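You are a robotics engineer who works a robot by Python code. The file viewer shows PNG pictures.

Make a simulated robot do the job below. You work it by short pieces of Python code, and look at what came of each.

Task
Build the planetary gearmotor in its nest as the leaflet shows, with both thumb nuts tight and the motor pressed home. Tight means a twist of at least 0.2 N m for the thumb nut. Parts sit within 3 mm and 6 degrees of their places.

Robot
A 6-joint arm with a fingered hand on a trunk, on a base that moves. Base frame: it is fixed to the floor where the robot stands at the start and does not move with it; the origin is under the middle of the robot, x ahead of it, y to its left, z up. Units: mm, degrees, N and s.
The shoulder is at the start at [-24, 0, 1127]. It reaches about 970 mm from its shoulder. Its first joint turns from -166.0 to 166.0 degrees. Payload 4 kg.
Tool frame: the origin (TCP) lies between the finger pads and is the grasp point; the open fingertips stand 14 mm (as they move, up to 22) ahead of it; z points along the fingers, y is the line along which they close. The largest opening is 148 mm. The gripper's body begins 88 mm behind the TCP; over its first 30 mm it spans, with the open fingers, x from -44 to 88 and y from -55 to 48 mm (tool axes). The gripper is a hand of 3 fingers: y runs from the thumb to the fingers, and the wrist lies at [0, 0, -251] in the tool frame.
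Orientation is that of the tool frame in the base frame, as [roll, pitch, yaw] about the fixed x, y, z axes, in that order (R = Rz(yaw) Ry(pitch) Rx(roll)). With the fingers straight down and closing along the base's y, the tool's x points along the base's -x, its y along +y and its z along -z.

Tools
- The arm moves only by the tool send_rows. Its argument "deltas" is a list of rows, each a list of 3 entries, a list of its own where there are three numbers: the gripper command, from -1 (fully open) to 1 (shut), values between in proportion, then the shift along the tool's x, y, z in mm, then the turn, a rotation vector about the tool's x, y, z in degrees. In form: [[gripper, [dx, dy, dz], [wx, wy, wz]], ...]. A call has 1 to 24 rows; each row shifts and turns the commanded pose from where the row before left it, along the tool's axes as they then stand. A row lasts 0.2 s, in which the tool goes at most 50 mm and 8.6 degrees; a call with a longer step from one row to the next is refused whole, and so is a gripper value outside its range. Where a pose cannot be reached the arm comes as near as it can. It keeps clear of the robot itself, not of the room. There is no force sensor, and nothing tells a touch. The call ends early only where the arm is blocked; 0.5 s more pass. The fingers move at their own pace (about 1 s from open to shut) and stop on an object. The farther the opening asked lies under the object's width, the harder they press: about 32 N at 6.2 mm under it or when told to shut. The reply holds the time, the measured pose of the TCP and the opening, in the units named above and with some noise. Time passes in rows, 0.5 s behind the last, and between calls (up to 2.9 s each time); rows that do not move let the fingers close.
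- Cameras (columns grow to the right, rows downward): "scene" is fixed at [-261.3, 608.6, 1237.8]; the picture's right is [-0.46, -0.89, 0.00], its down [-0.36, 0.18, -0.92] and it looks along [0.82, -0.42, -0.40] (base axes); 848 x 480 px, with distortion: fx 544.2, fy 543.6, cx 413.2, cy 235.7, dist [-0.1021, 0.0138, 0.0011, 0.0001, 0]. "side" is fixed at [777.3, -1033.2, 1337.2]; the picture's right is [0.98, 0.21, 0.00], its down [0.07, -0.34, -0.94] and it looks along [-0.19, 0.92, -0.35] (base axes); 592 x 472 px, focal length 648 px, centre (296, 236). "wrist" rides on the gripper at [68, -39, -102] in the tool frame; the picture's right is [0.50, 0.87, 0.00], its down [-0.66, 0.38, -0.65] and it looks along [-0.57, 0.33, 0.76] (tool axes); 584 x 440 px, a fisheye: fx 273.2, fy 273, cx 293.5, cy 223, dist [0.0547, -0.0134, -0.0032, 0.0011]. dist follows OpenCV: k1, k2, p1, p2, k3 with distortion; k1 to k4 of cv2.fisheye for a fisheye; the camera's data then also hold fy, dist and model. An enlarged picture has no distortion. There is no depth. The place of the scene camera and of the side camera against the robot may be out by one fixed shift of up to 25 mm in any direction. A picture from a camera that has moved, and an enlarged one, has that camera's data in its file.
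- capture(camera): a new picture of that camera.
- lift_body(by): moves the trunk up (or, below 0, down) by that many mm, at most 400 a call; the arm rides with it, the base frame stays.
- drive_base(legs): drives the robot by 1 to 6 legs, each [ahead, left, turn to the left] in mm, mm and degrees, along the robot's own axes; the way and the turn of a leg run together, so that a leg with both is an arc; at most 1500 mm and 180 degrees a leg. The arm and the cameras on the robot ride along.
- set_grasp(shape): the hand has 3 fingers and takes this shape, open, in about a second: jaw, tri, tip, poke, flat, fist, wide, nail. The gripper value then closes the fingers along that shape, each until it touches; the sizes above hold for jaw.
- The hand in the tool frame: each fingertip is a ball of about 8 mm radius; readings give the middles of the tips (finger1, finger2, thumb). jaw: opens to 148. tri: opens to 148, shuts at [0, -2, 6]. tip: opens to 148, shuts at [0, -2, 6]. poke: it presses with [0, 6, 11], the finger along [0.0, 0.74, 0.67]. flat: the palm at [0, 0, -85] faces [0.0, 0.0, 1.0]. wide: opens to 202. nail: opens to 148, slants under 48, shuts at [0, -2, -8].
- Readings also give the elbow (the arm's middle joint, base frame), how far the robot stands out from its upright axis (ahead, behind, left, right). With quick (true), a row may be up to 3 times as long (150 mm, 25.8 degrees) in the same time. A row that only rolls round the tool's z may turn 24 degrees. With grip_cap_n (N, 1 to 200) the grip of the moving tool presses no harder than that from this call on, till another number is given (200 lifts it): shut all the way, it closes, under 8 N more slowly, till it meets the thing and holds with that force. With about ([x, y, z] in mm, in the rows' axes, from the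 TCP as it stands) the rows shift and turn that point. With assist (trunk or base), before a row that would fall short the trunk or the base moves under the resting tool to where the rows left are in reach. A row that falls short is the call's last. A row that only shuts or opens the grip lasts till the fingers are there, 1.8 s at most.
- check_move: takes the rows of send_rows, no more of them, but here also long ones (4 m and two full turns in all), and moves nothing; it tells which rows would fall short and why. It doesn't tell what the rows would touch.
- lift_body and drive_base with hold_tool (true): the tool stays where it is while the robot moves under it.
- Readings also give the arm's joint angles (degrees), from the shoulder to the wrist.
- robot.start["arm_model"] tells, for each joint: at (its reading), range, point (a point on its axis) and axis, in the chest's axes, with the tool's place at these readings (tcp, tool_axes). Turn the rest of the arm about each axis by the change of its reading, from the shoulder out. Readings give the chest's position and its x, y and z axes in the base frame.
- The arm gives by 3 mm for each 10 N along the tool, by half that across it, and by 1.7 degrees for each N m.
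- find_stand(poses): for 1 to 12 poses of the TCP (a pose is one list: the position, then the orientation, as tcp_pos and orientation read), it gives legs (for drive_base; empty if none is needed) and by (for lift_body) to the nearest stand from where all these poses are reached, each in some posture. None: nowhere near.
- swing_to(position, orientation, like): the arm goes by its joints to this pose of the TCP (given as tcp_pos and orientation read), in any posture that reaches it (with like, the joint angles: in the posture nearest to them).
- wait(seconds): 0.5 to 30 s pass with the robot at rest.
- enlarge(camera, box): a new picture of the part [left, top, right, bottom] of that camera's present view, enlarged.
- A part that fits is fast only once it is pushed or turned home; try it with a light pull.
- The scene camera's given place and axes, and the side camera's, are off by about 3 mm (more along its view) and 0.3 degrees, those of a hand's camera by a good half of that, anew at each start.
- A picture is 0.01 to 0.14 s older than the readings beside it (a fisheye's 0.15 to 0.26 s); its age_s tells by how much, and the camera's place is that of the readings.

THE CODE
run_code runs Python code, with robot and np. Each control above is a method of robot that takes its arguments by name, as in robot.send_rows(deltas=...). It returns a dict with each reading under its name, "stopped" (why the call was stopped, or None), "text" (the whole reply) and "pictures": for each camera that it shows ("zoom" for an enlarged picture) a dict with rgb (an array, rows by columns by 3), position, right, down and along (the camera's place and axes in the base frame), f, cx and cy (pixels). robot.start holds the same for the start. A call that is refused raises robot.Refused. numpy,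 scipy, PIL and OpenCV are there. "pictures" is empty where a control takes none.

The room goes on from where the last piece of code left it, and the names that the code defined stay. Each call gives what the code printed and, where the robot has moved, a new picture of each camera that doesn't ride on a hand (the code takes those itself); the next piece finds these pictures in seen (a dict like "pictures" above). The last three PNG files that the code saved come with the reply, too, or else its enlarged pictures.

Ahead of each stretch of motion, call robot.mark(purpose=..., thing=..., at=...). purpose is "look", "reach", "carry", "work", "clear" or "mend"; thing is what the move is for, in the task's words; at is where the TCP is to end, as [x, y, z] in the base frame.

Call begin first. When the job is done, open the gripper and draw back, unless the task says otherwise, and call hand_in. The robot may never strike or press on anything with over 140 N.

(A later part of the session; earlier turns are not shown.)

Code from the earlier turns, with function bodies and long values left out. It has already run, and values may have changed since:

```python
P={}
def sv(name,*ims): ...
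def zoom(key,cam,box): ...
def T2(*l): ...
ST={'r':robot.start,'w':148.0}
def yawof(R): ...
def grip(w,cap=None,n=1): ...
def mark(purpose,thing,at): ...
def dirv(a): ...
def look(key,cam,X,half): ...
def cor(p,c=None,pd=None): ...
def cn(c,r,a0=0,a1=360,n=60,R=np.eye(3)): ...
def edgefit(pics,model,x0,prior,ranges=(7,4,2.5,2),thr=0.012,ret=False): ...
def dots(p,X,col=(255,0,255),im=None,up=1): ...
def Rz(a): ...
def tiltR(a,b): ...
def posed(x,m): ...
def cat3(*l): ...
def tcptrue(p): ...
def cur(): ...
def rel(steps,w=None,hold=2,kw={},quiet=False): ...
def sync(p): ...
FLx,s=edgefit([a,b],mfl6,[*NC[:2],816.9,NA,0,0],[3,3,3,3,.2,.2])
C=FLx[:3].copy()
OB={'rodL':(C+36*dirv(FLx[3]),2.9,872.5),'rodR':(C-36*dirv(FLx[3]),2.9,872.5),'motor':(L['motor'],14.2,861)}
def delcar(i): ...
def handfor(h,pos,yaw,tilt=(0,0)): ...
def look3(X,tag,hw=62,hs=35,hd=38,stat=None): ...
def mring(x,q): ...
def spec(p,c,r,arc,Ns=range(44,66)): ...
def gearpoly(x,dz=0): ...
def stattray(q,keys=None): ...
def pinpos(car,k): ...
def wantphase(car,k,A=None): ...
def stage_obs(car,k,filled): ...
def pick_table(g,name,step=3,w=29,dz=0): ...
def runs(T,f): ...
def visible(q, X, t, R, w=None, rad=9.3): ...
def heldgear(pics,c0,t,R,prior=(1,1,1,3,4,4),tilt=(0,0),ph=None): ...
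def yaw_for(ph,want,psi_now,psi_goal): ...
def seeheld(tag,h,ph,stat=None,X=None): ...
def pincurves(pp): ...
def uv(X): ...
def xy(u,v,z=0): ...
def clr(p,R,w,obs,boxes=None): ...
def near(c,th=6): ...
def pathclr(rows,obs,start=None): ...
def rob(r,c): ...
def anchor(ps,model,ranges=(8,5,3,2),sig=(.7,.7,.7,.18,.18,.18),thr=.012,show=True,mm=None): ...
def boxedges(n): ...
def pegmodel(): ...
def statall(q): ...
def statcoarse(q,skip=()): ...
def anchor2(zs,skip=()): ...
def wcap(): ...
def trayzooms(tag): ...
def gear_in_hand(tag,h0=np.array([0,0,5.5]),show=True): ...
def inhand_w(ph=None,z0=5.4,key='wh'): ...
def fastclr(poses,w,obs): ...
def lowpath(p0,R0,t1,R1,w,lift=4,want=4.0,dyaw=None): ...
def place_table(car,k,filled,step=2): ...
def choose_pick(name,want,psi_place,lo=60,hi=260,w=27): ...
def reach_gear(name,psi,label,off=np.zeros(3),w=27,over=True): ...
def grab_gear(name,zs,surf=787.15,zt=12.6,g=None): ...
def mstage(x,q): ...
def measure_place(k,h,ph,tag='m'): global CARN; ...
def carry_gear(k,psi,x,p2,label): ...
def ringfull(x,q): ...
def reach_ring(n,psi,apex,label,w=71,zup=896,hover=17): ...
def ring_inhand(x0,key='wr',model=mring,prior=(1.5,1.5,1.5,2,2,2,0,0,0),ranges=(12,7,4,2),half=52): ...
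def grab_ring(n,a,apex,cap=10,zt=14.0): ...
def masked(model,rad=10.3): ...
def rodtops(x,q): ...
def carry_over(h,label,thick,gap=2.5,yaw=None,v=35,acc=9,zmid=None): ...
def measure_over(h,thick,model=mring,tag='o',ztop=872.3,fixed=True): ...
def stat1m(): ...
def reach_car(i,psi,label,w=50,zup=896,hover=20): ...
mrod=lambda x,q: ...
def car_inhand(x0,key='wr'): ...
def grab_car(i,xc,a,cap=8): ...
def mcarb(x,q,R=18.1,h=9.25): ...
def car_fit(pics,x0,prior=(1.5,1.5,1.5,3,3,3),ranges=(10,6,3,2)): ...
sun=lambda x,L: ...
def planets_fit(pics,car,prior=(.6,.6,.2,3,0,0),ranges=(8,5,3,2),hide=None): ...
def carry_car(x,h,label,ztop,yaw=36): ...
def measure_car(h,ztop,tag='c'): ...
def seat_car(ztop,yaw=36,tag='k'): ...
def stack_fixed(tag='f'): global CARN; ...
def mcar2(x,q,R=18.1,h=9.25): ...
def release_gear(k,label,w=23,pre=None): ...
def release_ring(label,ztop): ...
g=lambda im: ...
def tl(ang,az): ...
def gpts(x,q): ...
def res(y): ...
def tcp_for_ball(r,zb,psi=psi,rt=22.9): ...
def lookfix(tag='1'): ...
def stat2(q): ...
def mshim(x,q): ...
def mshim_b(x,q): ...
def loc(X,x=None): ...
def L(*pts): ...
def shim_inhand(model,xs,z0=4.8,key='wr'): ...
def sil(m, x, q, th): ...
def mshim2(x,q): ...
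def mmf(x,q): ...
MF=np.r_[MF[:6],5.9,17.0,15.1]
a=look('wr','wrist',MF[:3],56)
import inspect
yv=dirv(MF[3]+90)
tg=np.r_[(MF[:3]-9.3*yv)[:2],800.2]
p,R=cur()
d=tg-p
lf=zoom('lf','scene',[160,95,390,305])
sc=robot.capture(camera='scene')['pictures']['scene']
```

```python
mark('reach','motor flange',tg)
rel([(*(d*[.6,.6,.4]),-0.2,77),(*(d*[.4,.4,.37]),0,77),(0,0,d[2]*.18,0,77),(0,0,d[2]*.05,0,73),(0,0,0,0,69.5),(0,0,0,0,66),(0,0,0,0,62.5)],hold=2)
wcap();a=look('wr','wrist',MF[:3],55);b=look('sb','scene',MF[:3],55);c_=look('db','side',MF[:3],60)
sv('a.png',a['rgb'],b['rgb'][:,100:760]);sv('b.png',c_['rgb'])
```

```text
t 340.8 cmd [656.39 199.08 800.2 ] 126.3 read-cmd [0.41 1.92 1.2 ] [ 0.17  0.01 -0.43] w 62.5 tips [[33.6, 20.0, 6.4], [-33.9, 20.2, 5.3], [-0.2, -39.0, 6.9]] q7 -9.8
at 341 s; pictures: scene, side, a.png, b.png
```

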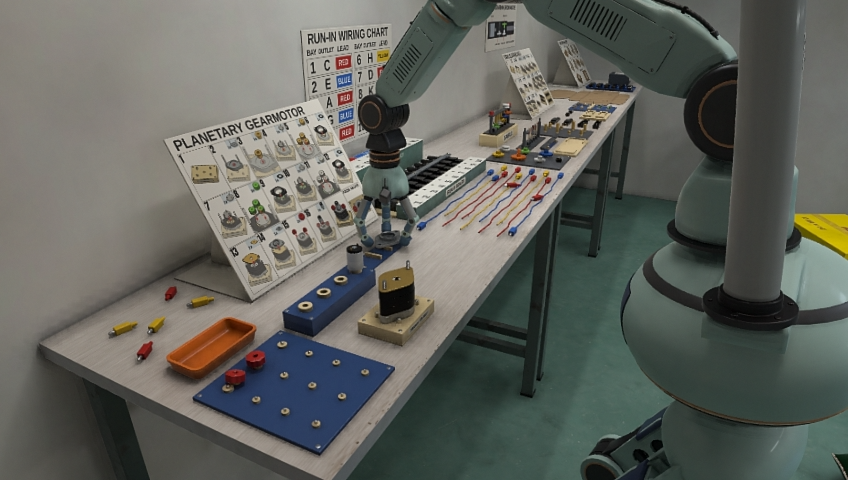

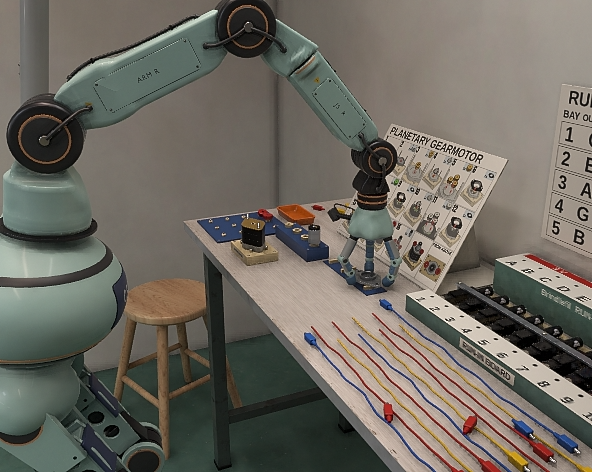

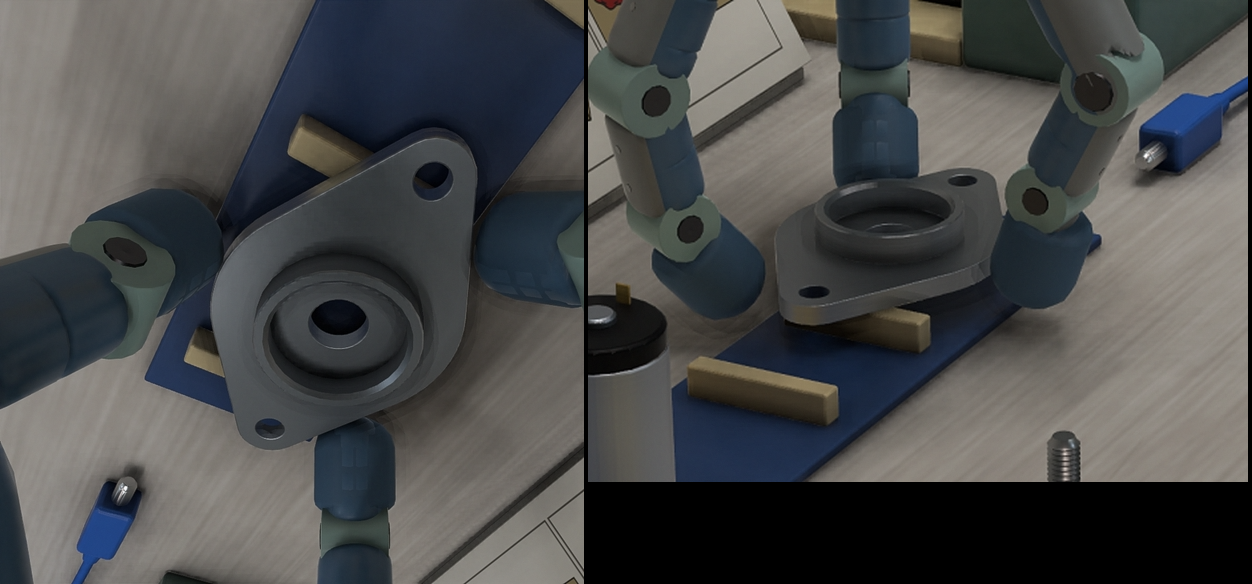

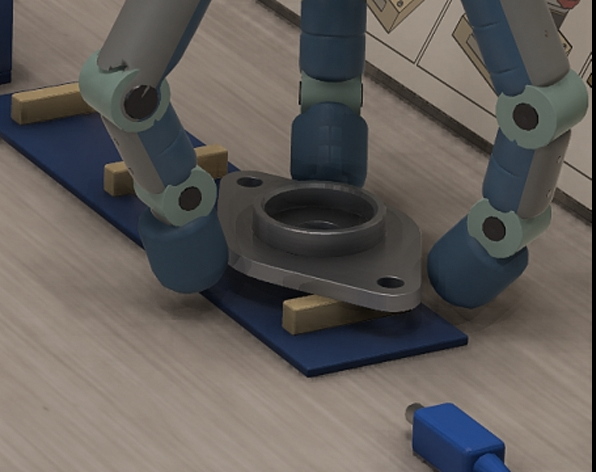

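```python
grip(0,cap=9); ST['held']=57
mark('carry','motor flange',[FLx[0],FLx[1],866])
rel([(0,0,1),(0,0,2),(0,0,4),(0,0,5),(0,0,4),(0,0,2)],hold=2)
a,x,h,mm=shim_inhand(mmf,MF,z0=3)
b=look('sb','scene',x[:3],55);c_=look('db','side',x[:3],60)
sv('a.png',dots(a,mm(x,cor(a))[0]),b['rgb'][:,100:760]);sv('b.png',c_['rgb'])
```

```text
t 341.7 cmd [656.39 199.08 800.2 ] 126.3 read-cmd [0.41 1.82 1.1 ] [ 0.17  0.01 -0.43] w 53.7 tips [[29.7, 16.9, 5.6], [-30.4, 18.1, 5.7], [0.1, -34.5, 6.1]] q7 -9.8
t 343.7 cmd [656.39 199.08 818.2 ] 126.3 read-cmd [ 0.61  1.42 -0.3 ] [ 0.17  0.01 -0.43] w 53.1 tips [[29.0, 17.2, 5.7], [-30.0, 16.9, 5.6], [0.1, -34.5, 6.1]] q7 -9.7
in hand [ 0.02 -3.19  3.48] tilt [0.9  1.12] yaw 126.49005578936885 (0.59, 0.54)
at 344 s; pictures: scene, side, a.png, b.png
```

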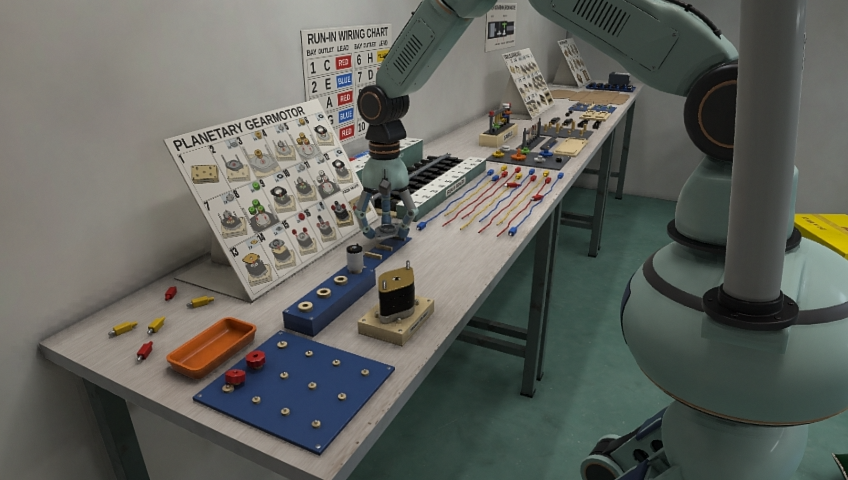

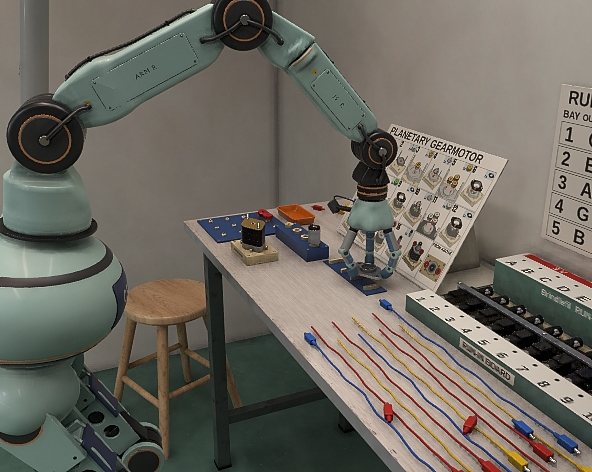

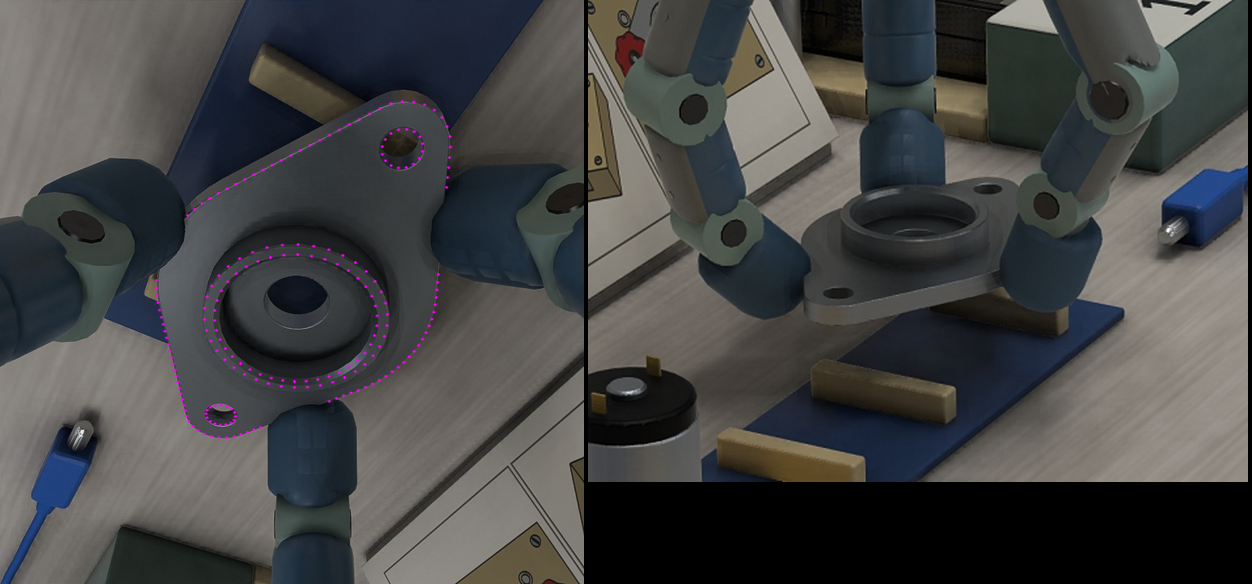

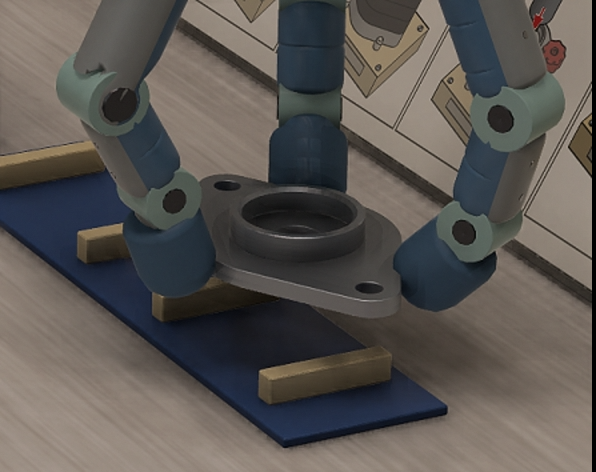

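```python
hh=(h[0],h[1],MF[6:]); carry_over(hh,'motor flange',5,gap=3.5,v=24,acc=5,zmid=893)
xw,xf,h2=measure_over(hh,5,model=mmf)
```

```text
clearance {}
22 rows; t 348.2 cmd [383.45 308.56 884.31] 125.1 read-cmd [0.95 1.84 2.09] [ 0.36  0.26 -0.11] w 53.8 tips [[29.3, 16.1, 5.6], [-29.2, 16.6, 5.5], [0.2, -36.2, 6.0]] q7 29.7
anchor: n 135 in 0.73 true-cmd [1.62 1.89 2.05] [ 0.26  0.03 -0.14]
wrist [381.44 308.46 883.27 126.45   0.01  -0.09] (0.66, 0.41) in hand [ 0.51 -4.14  3.03]
fixed [381.67 308.54 882.63 126.     0.27  -0.55] (0.44, 0.61)
w hole-rod [array([0.12, 1.45, 5.94]), array([0.98, 2.08, 6.  ])]
f hole-rod [array([0.61, 1.71, 5.27]), array([1.02, 2.01, 5.4 ])]
at 348 s; pictures: scene, side, a.png, b.png
```

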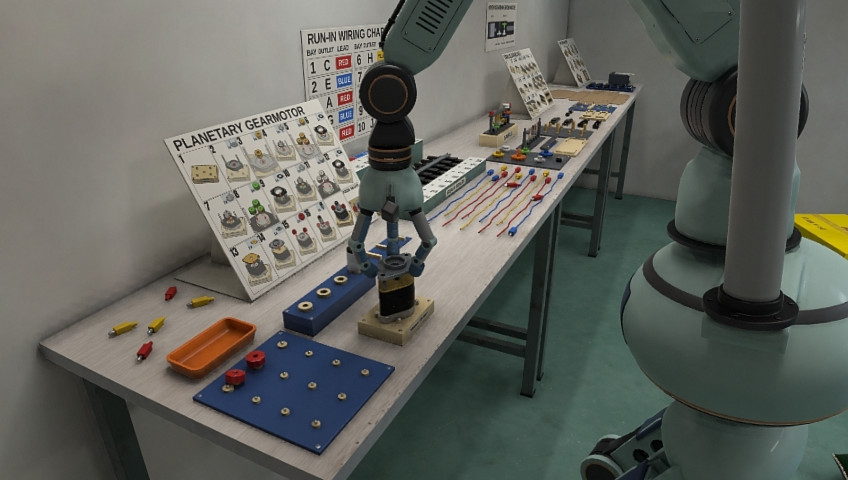

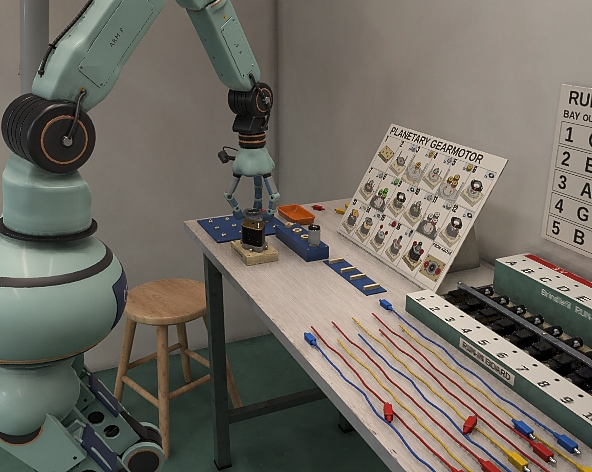

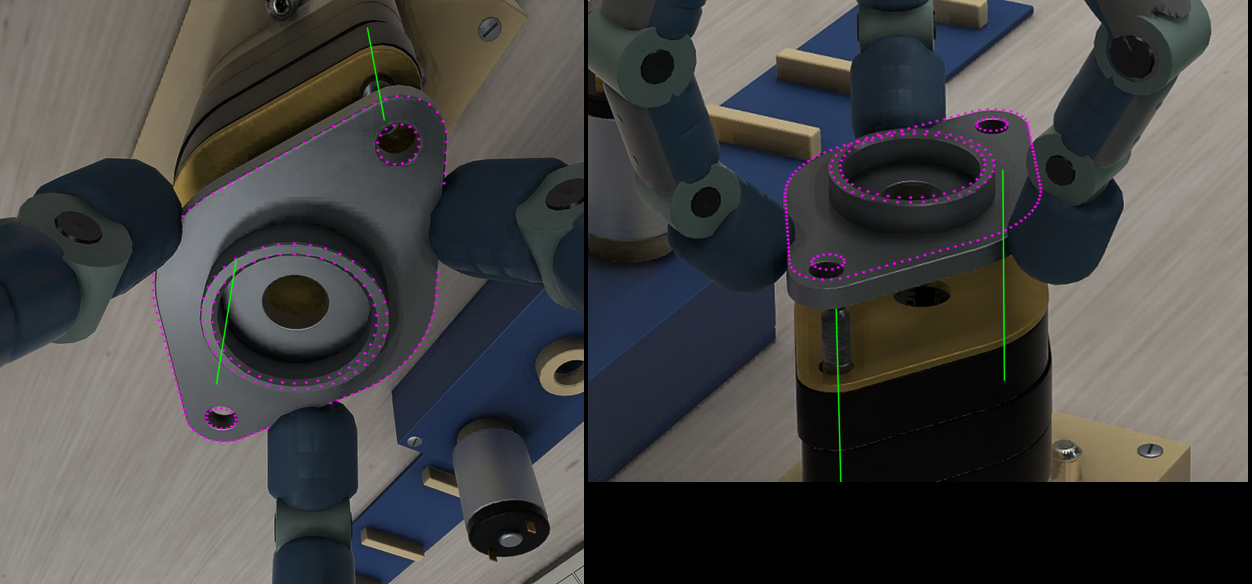

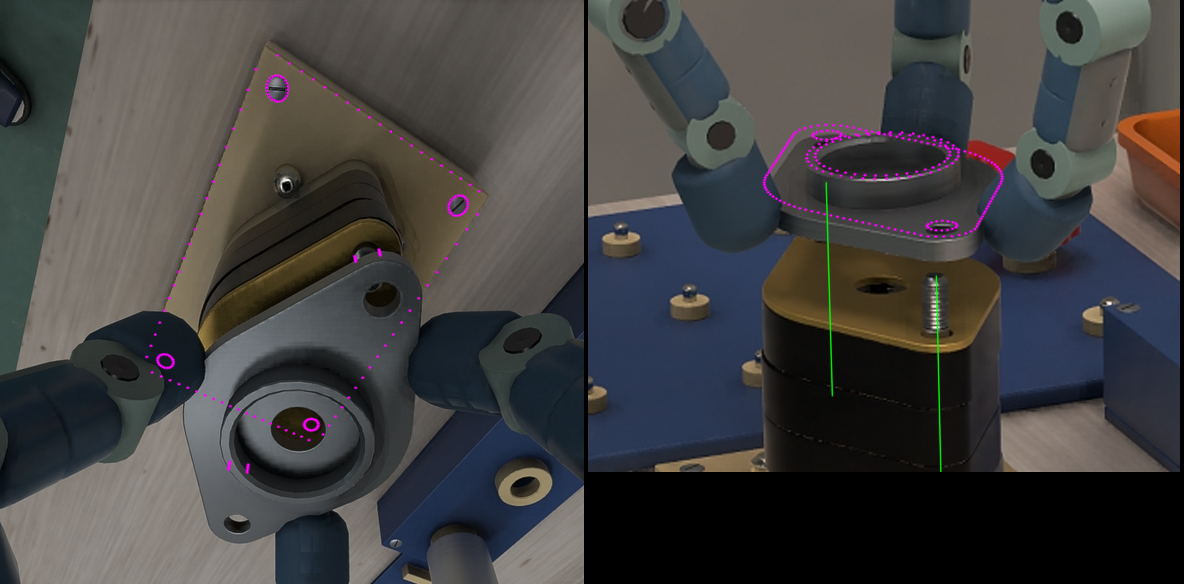

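```python
rel([(-.35,-.9,-1.8,-.3),(-.25,-.65,-1.6,-.2)],hold=2)
hh=(h2[0],h2[1],MF[6:]); xw,xf,h2=measure_over(hh,5,model=mmf)
```

```text
t 349.3 cmd [382.85 307.01 880.9 ] 124.6 read-cmd [1.35 0.99 1.6 ] [ 0.23 -0.08 -0.2 ] w 55.0 tips [[29.3, 16.1, 5.6], [-29.2, 16.6, 5.5], [0.2, -36.2, 6.0]] q7 31.4
anchor: n 136 in 0.71 true-cmd [2.34 1.41 1.99] [ 0.11 -0.27 -0.1 ]
wrist [381.43 306.12 879.97 125.64  -0.21   0.17] (0.67, 0.43) in hand [ 0.31 -4.44  2.86]
fixed [381.71 306.28 879.36 125.06   0.22  -0.81] (0.46, 0.57)
w hole-rod [array([ 0.5 , -0.61,  2.62]), array([ 0.54, -0.58,  2.72])]
f hole-rod [array([ 1.16, -0.2 ,  1.89]), array([ 0.61, -0.59,  2.24])]
at 349 s; pictures: scene, side, a.png, b.png
```

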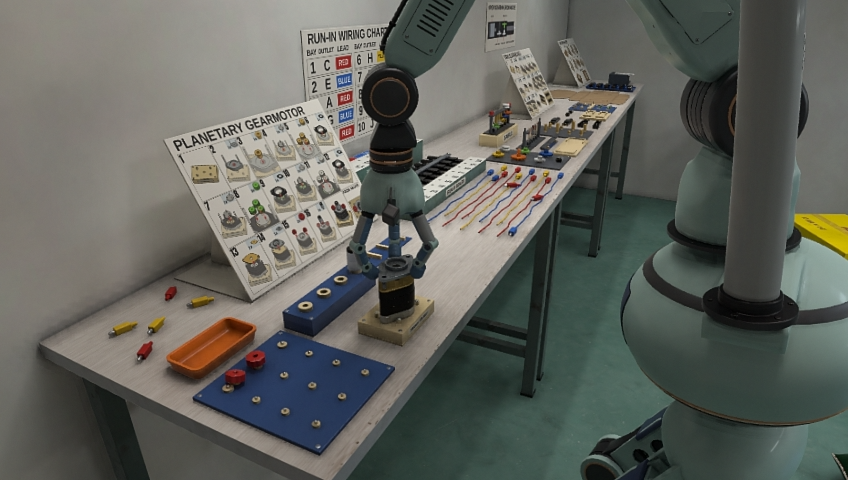

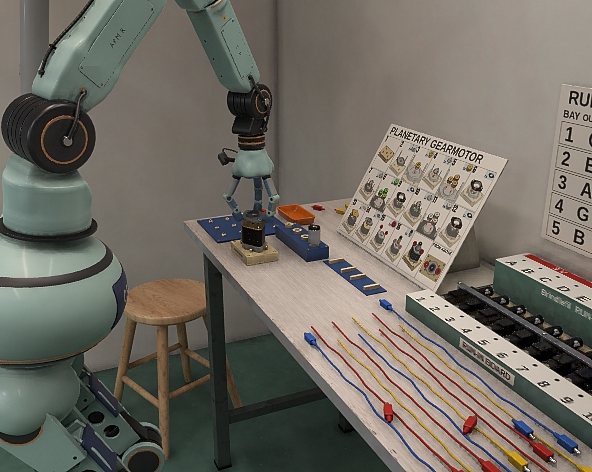

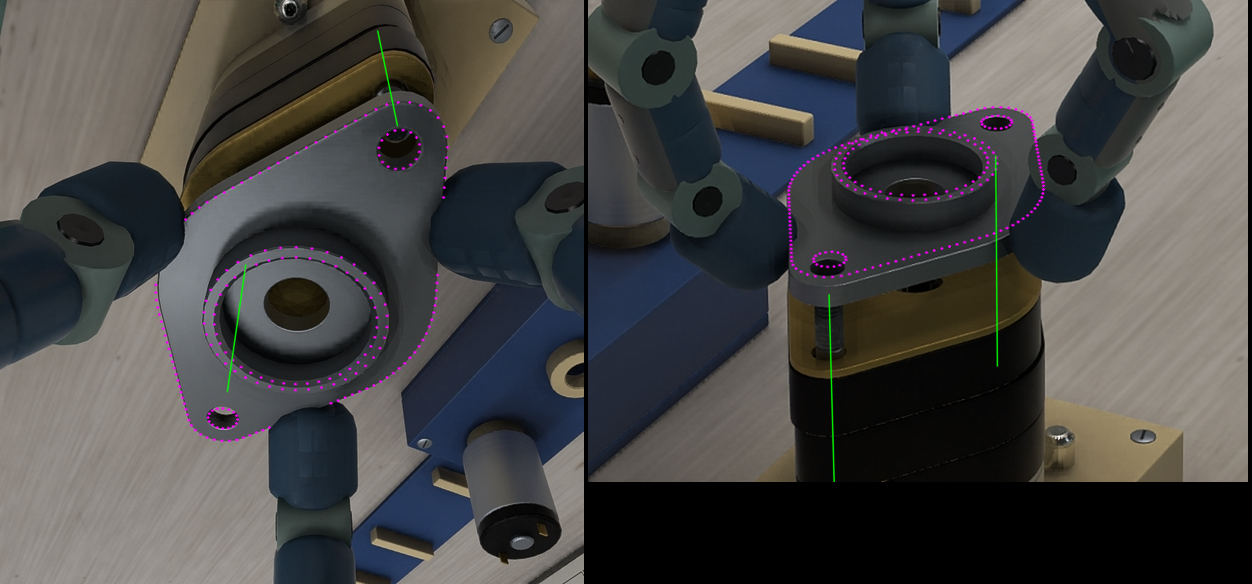

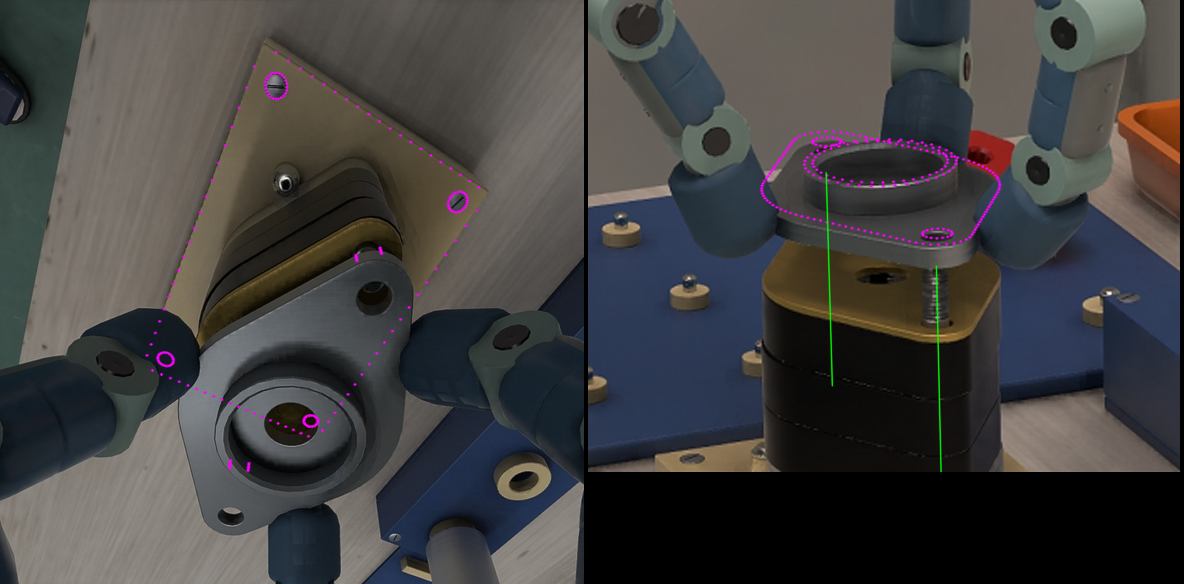

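```python
rel([(-.4,.3,-.8),(0,0,-1),(0,0,-1),(0,0,-1),(0,0,-1.3),(0,0,-1.9)],hold=2)
hh=(h2[0],h2[1],MF[6:]); xw,xf,h2=measure_over(hh,5,model=mmf)
```

```text
t 351.0 cmd [382.45 307.31 873.9 ] 124.6 read-cmd [0.75 2.89 1.  ] [ 0.12 -0.27 -0.3 ] w 55.0 tips [[29.3, 16.1, 5.6], [-29.2, 16.6, 5.5], [0.2, -36.2, 6.0]] q7 31.7
anchor: n 132 in 0.72 true-cmd [2.25 1.32 1.5 ] [ 0.04 -0.34 -0.2 ]
wrist [381.01 306.43 872.28 125.57  -0.46  -0.03] (0.68, 0.41) in hand [ 0.35 -4.33  3.06]
fixed [381.33 306.57 871.91 125.13   0.34  -0.99] (0.45, 0.63)
w hole-rod [array([ 0.12, -0.3 , -5.27]), array([ 0.1 , -0.31, -4.77])]
f hole-rod [array([ 0.76,  0.07, -5.57]), array([ 0.27, -0.28, -5.21])]
at 351 s; pictures: scene, side, a.png, b.png
```

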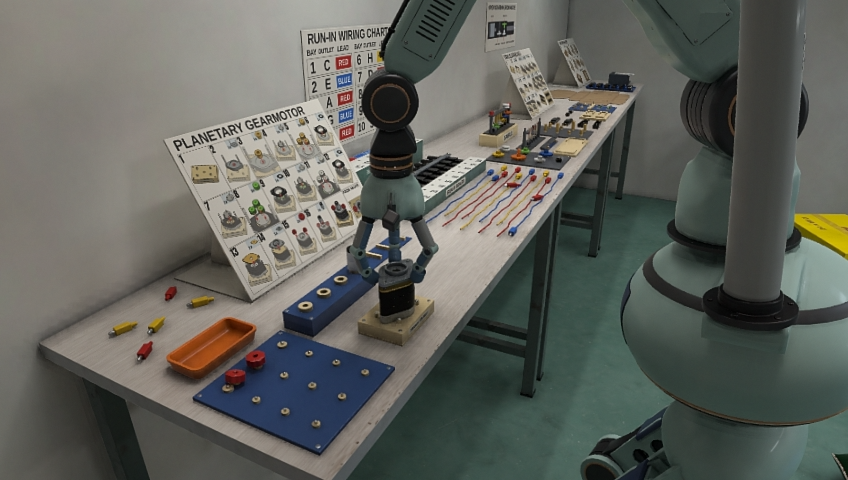

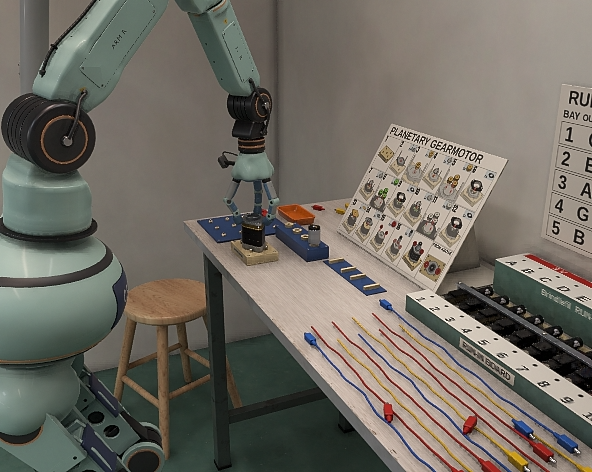

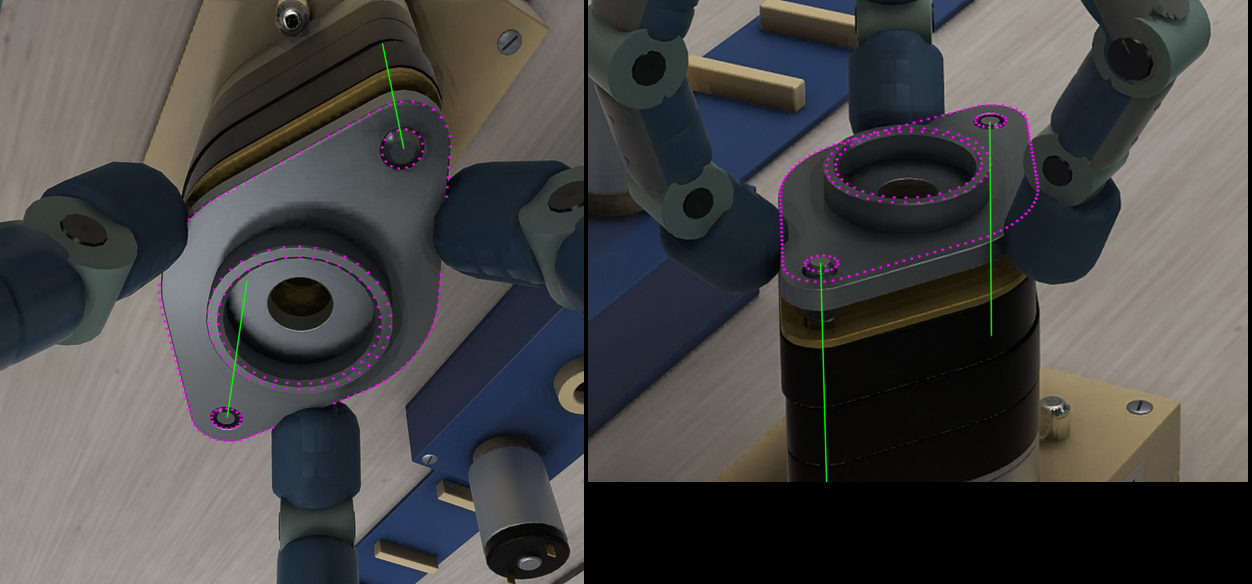

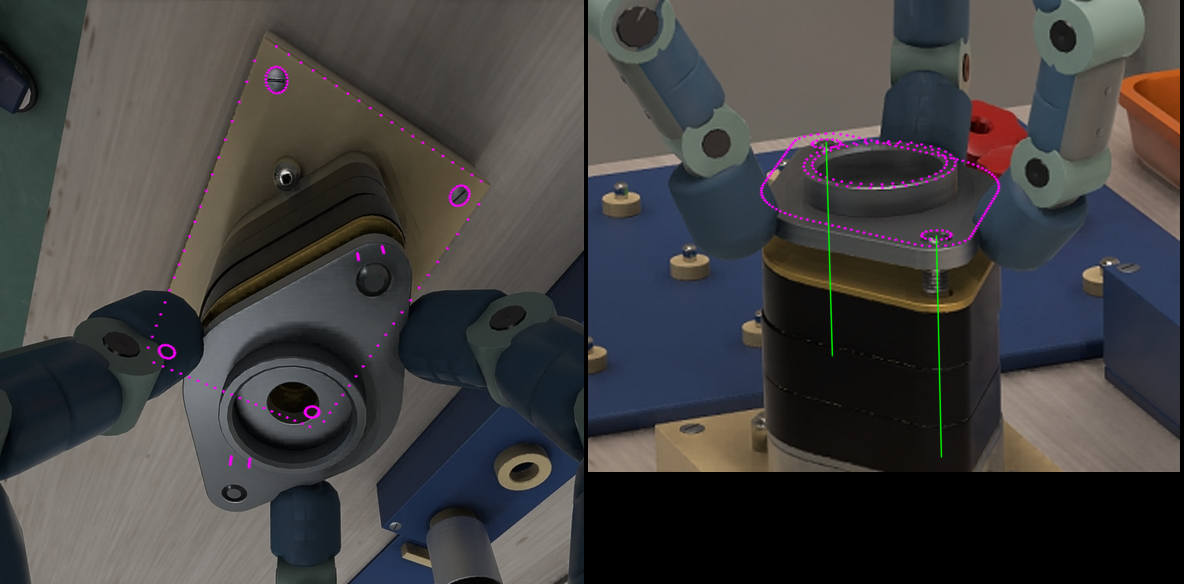

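```python
rel([(0,0,-2),(0,0,-2),(0,0,-1.6),(0,0,-1.1),(0,0,-.6)],hold=1)
mark('clear','motor flange',cur()[0]); grip(66); ST['held']=0; rel([(0,0,0)],hold=0,quiet=True)
wcap();a=look('wa','wrist',[*C[:2],835],75);anchor(a,stat1m(),ranges=(10,6,3,2));ST['true']=t,R=tcptrue(a)
x0=np.r_[FLx[:2],863.8,FLx[3],0,0,MF[6:]];aw=look('wb','wrist',x0[:3],52);mm=masked(mmf,rad=10.)
xw,s=edgefit([aw],mm,x0,[1,1,1,2,1.5,1.5,0,0,0],ranges=(8,4,2));print(xw,s)
b=look('sb','scene',x0[:3]-[0,0,12],50);c_=look('db','side',x0[:3]-[0,0,12],52)
xf,s=edgefit([b,c_],masked(mmf),xw,[1,1,1,1,1,1,0,0,0],ranges=(5,3,2));print(xf,s)
sv('a.png',dots(aw,mm(xw,cor(aw))[0]),g(b['rgb'])[:,100:760]);sv('b.png',g(c_['rgb']))
```

```text
t 352.5 cmd [382.45 307.31 866.6 ] 124.6 read-cmd [2.75 3.09 1.2 ] [ 0.23 -0.08 -0.4 ] w 54.8 tips [[29.2, 14.9, 5.5], [-29.2, 16.6, 5.5], [0.2, -36.2, 6.0]] q7 31.7
t 353.6 cmd [382.45 307.31 866.6 ] 124.6 read-cmd [1.85 1.29 1.1 ] [ 0.15 -0.13 -0.3 ] w 65.7 tips [[34.3, 19.9, 6.3], [-35.0, 19.7, 6.5], [-0.1, -40.7, 6.6]] q7 32.1
anchor: n 168 in 0.75 true-cmd [2.2  1.24 1.41] [ 0.26 -0.29 -0.2 ]
[381.01 306.22 864.53 125.56  -0.01   1.42   5.9   17.    15.1 ] (0.67, 0.41)
[381.38 306.52 864.08 124.97   0.96  -0.42   5.9   17.    15.1 ] (0.47, 0.69)
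at 354 s; pictures: scene, side, a.png, b.png
```

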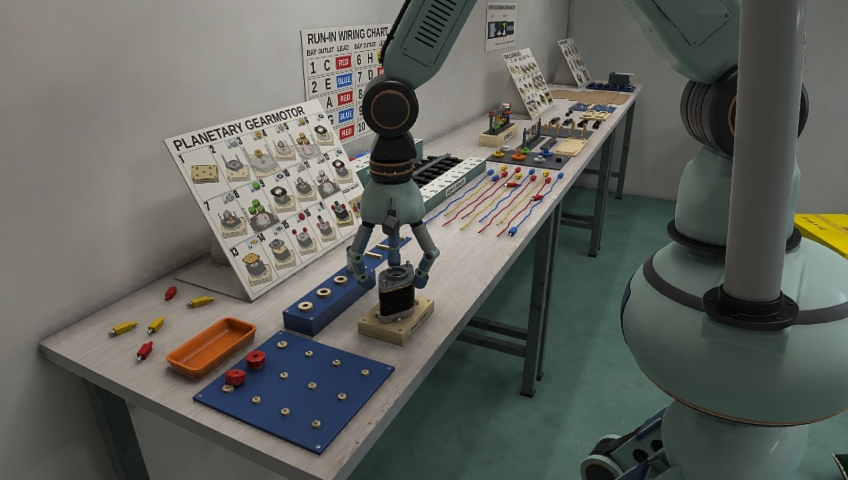

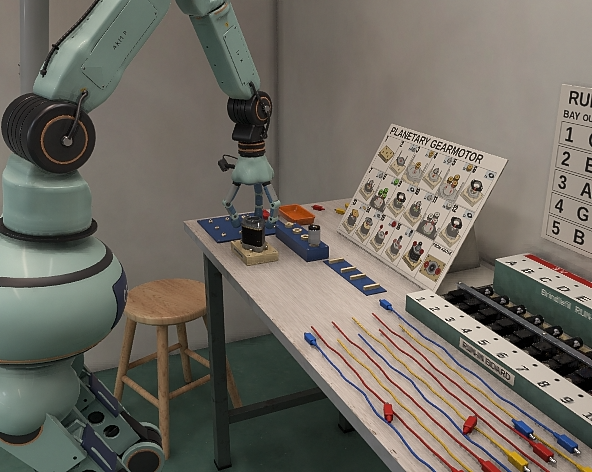

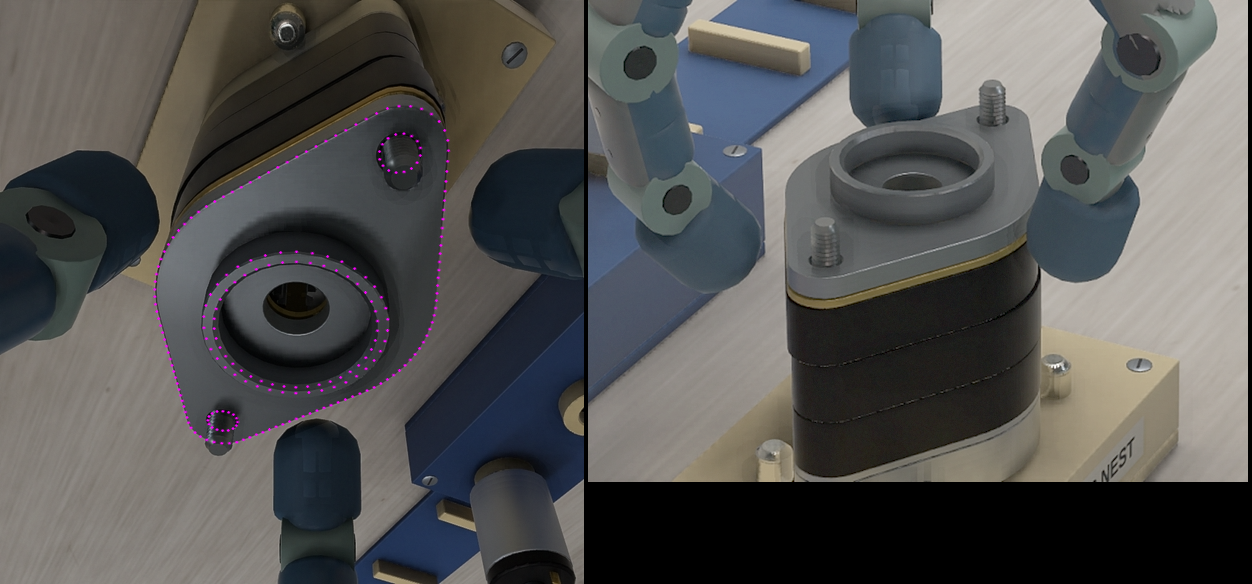

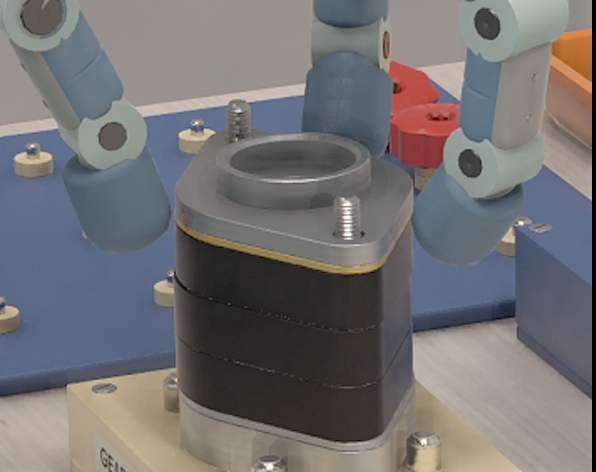

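```python
MFn=np.r_[381.2,306.4,863.9,125.4,0,0,MF[6:]]
OB['flange']
print(OB)
n1=look('n1','scene',[347,545,800],42); n2=look('n2','side',[347,545,800],60)
l1=zoom('l1','scene',[262,205,362,262])
sv('a.png',g(n1['rgb']));sv('b.png',g(n2['rgb']));sv('c.png',g(l1['rgb']))
```

```text
{'rodL': (array([360.15, 335.89, 816.82]), 2.9, 872.5), 'rodR': (array([402.36, 277.56, 816.82]), 2.9, 872.5), 'motor': (array([519.06, 320.45, 857.63]), 14.2, 861), 'pY1': (array([351.79, 456.87, 794.25]), 2, 794.7), 'pY1b': (array([351.79, 456.87, 794.25]), 5.1, 791), 'pY2': (array([277.48, 402.79, 794.53]), 2, 794.7), 'pY2b': (array([277.48, 402.79, 794.53]), 5.1, 791), 'pY3': (array([319.17, 501.33, 794.47]), 2, 794.7), 'pY3b': (array([319.17, 501.33, 794.47]), 5.1, 791), 'pG2': (array([282.35, 474.11, 794.34]), 2, 794.7), 'pG2b': (array([282.35, 474.11, 794.34]), 5.1, 791), 'pG3': (array([249.74, 518.53, 794.62]), 2, 794.7), 'pG3b': (array([249.74, 518.53, 794.62]), 5.1, 791), 'pW2': (array([244.88, 447.32, 794.88]), 2, 794.7), 'pW2b': (array([244.88, 447.32, 794.88]), 5.1, 791), 'pW3': (array([212.72, 491.42, 794.6 ]), 2, 794.7), 'pW3b': (array([212.72, 491.42, 794.6 ]), 5.1, 791), 'nutA': (array([357.36, 529.92, 805.98]), 13.5, 806.5), 'nutB': (array([336.03, 560.59, 803.5 ]), 14, 809), 'pBush': (array([388.78, 484.81, 804.78]), 4, 795), 'pBushb': (array([388.78, 484.81, 804.78]), 7.5, 791), 'npA': (array([414.11, 293.14, 810.84]), 3.8, 811), 'npB': (array([384.42, 271.08, 810.78]), 3.8, 811), 'npC': (array([349.65, 318.64, 810.74]), 3.8, 811), 'npD': (array([379.71, 340.53, 810.7 ]), 3.8, 811), 'flange': (array([381.25, 306.73, 816.82]), 27, 859), 'pG1': (array([314.2, 430.3, 794.6]), 2, 794.7), 'pG1b': (array([314.2, 430.3, 794.6]), 5.1, 791), 'pW1': (array([286.6, 545.4, 794.6]), 2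, 794.7), 'pW1b': (array([286.6, 545.4, 794.6]), 5.1, 791)}
at 354 s; pictures: a.png, b.png, c.png
```

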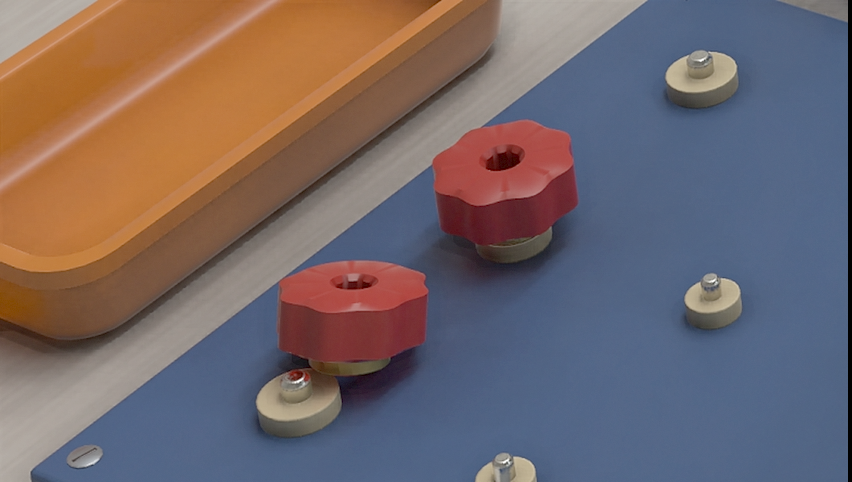

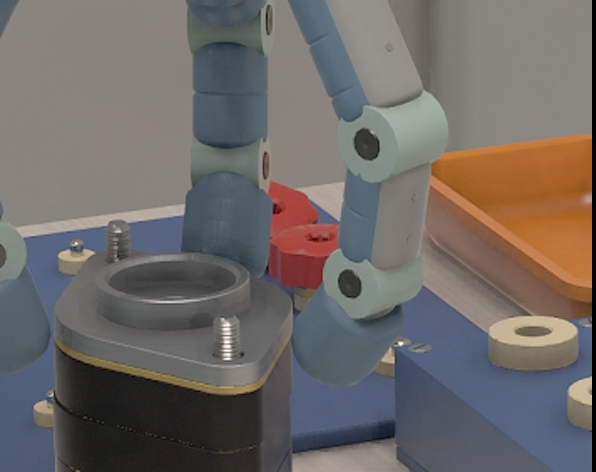

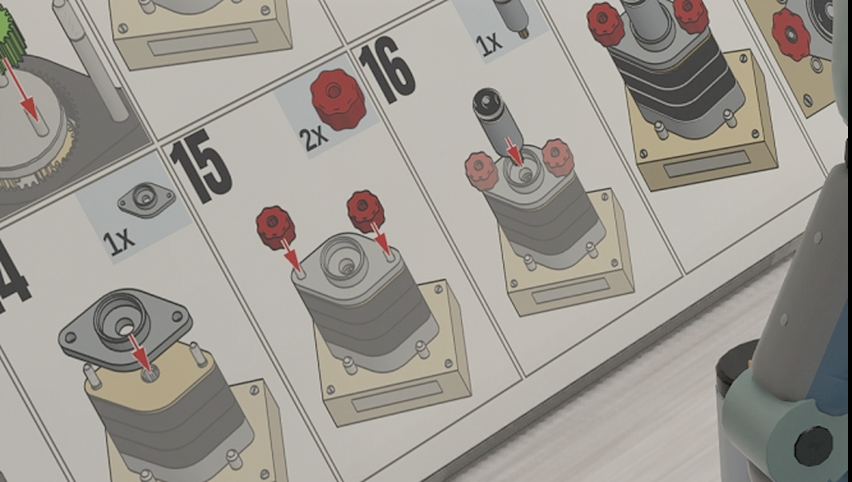

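```python
print([k for k in P if 'nB' in k or 'nA' in k or 'nut' in k])
sv('a.png',g(P['wb_nB']['rgb']),g(P['nB1']['rgb'])[:,100:760]); sv('b.png',g(P['nA1']['rgb']))
```

```text
['wb_nB', 'nB1', 'nA1']
at 354 s; pictures: a.png, b.png
```

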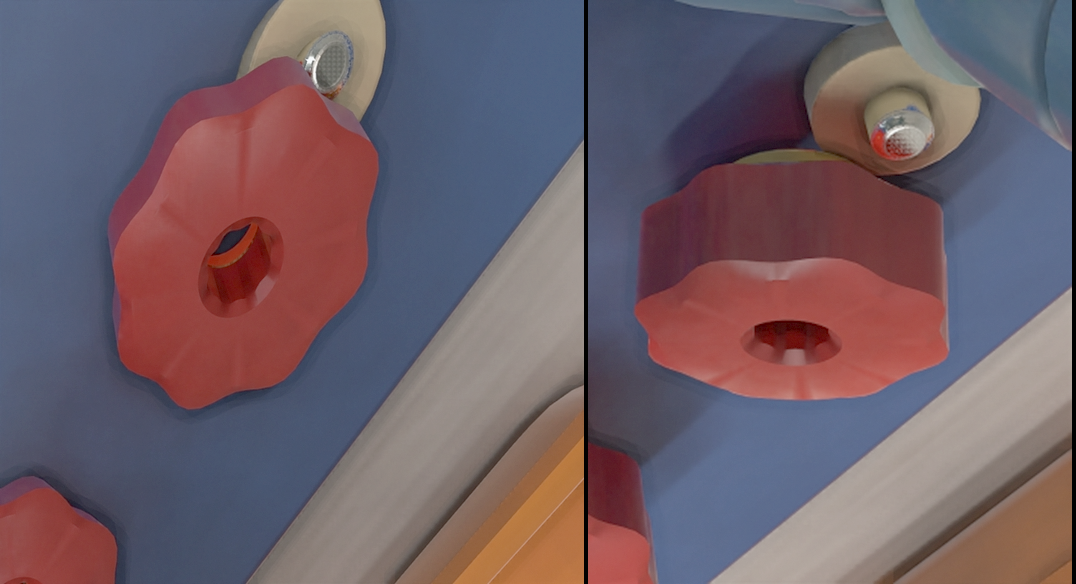

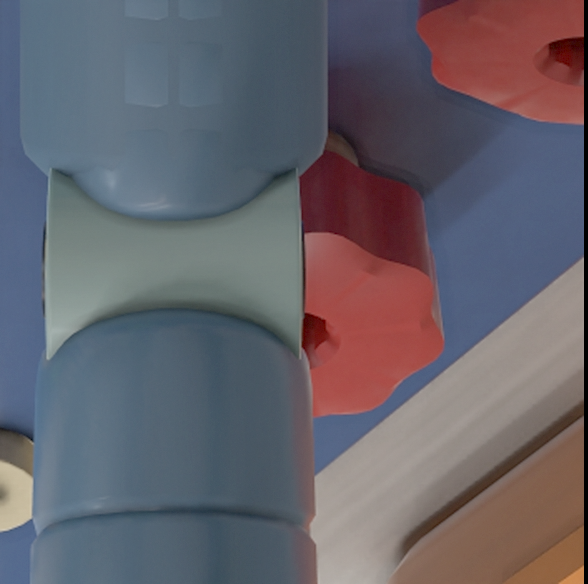

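```python
def lobes(r0,am,z,n=96):
    a=np.linspace(0,2*np.pi,n,endpoint=False);r=r0+am*np.cos(8*a);X=np.c_[r*np.cos(a),r*np.sin(a),0*a+z];T=np.roll(X,-1,0)-np.roll(X,1,0);T/=np.linalg.norm(T,axis=1,keepdims=True);return X,np.c_[T[:,1],-T[:,0],0*a],T
def sub(m,k): return tuple(v[k] for v in m)
class NutM:
    # x: top centre, yaw, tiltx, tilty, r0, amp, bore, body thickness, hub r, total height
    def __init__(s,hub=True): s.k={};s.hub=hub
    def __call__(s,x,q):
        R=tiltR(x[4],x[5])@Rz(x[3]);c=R.T@(q['position']-x[:3]);key=(q['cam'],tuple(np.round(q['position'],0)))
        bot=lobes(x[6],x[7],-x[9]);hub=cat3(cn([0,0,-x[11]],x[10],n=48))
        if key not in s.k:
            u=c[:2]/np.linalg.norm(c[:2]);kb=(bot[0][:,:2]@u>.35*x[6])
            D=c-hub[0];Xb=hub[0]+D*((x[11]-x[9])/D[:,2])[:,None];kh=(np.linalg.norm(Xb[:,:2],axis=1)>x[6]+x[7]+.3)&(hub[1][:,:2]@u>.1)&s.hub
            s.k[key]=(kb,kh)
        kb,kh=s.k[key];l=[lobes(x[6],x[7],0),cat3(cn([0,0,0],x[8],n=32)),sub(bot,kb),sub(hub,kh)]
        if 'side' not in key and 0: pass
        u=np.r_[c[:2]/np.linalg.norm(c[:2]),0]
        if key+('u',) not in s.k: s.k[key+('u',)]=(u,np.linalg.norm(c[:2]),c[2])
        u,dh,dz=s.k[key+('u',)];v=np.cross([0,0,1.],u)
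        if s.hub and dz/dh<.62:
            zs=np.linspace(-x[11]+.4,-x[11]+(1.6 if dz/dh<.4 else .6),4)
            if dz/dh<.4:
                for sg in(1,-1): l.append((np.array([sg*x[10]*v+[0,0,z] for z in zs]),np.tile(sg*v,(4,1)),np.tile([0,0,1.],(4,1))))
        return posed(x,cat3(*l))
def nutfit(pics,x0,prior,hub=True,ranges=(12,8,5,3,2),yaws=None,wrap=None):
    best=None
    for y in (yaws if yaws is not None else [x0[3]]):
        x=np.array(x0,float);x[3]=y;m=NutM(hub);m=wrap(m) if wrap else m
        x,s=edgefit(pics,m,x,prior,ranges=ranges)
        if best is None or s[0]>best[1][0]: best=(x,s,m)
    return best
xA0=np.r_[357.4,529.9,806,0,0,0,12.2,.8,3.9,10,7,15]
xA,s,m=nutfit([n1],xA0,[2,2,0,10,0,0,.6,.3,.5,1.5,0,0],hub=False,yaws=[0,11,22,33]);print(xA,s)
sv('a.png',dots(n1,m(xA,cor(n1))[0],im=g(n1['rgb'])))
print(T2(('wb_nB',241,267),('nB1',205,343),('n1',354,282)))
```

```text
[355.98 529.83 806.    13.89   0.     0.    12.7    0.58   3.04   8.9    7.    15.  ] (0.96, 0.22)
(array([334.58, 558.14, 804.07]), array([2.81, 5.16, 2.6 ]))
at 354 s; pictures: a.png
```

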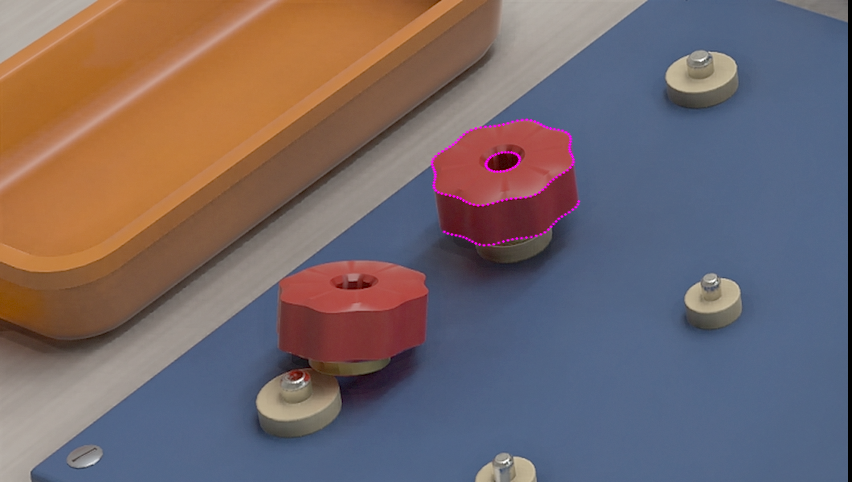

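```python
class NutM:
    # x: rim centre, yaw, tiltx, tilty, r0, amp, bore, body thickness, hub r, depth of hub's foot, dome
    def __init__(s,hub=True): s.k={};s.hub=hub
    def __call__(s,x,q):
        R=tiltR(x[4],x[5])@Rz(x[3]);c=R.T@(q['position']-x[:3]);key=(q['cam'],tuple(np.round(q['position'],0)))
        bot=lobes(x[6],x[7],-x[9]);hub=cat3(cn([0,0,-x[11]],x[10],n=48))
        if key not in s.k:
            dh=np.linalg.norm(c[:2]);u=c[:2]/dh;kb=(bot[0][:,:2]@u>.35*x[6])
            D=c-hub[0];Xb=hub[0]+D*((x[11]-x[9])/D[:,2])[:,None];kh=(np.linalg.norm(Xb[:,:2],axis=1)>x[6]+x[7]+.1)&(hub[1][:,:2]@u>.1)&s.hub
            s.k[key]=(kb,kh,np.r_[u,0],c[2]/dh)
        kb,kh,u,el=s.k[key];l=[lobes(x[6],x[7],0),cat3(cn([0,0,x[12]],x[8],n=32)),sub(bot,kb),sub(hub,kh)]
        v=np.cross([0,0,1.],u)
        if s.hub and el<.4:
            zs=np.linspace(-x[11]+.3,-x[11]+1.3,4)
            for sg in(1,-1): l.append((np.array([sg*x[10]*v+[0,0,z] for z in zs]),np.tile(sg*v,(4,1)),np.tile([0,0,1.],(4,1))))
        return posed(x,cat3(*l))
nB=[P['wb_nB'],P['nB1'],n1]
best=None
for tx,ty in[(0,0)]:
    Rb=tl(17,-60) if False else None
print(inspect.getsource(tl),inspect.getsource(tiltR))
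pegB=T2(('wb_nB',327,63),('nB1',316,138),('n1',296,378));print(pegB)
u=np.r_[(np.array([334.6,558.1])-pegB[0][:2]),0];u/=np.linalg.norm(u);rv=18*np.cross([0,0,1.],u);print(u,rv)
xB0=np.r_[334.4,558.1,803.4,0,rv[0],rv[1],12.6,.58,4,8.9,7,14,.6]
xB,s,m=nutfit(nB,xB0,[2,2,2,10,5,5,.6,.3,.5,1.5,1,2,.5],hub=True,yaws=[0,11,22,33],ranges=(20,12,8,5,3));print(xB,s)
sv('a.png',*[dots(p,m(xB,cor(p))[0],im=g(p['rgb'])) for p in nB[:2]]);sv('b.png',dots(n1,m(xB,cor(n1))[0],im=g(n1['rgb'])))
```

```text
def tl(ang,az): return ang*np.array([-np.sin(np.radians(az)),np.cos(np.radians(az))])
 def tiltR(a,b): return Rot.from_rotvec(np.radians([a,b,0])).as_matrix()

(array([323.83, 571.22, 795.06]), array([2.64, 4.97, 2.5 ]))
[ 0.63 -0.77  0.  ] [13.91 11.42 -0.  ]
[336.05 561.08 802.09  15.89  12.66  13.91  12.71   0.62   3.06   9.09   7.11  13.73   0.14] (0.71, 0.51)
at 354 s; pictures: a.png, b.png
```

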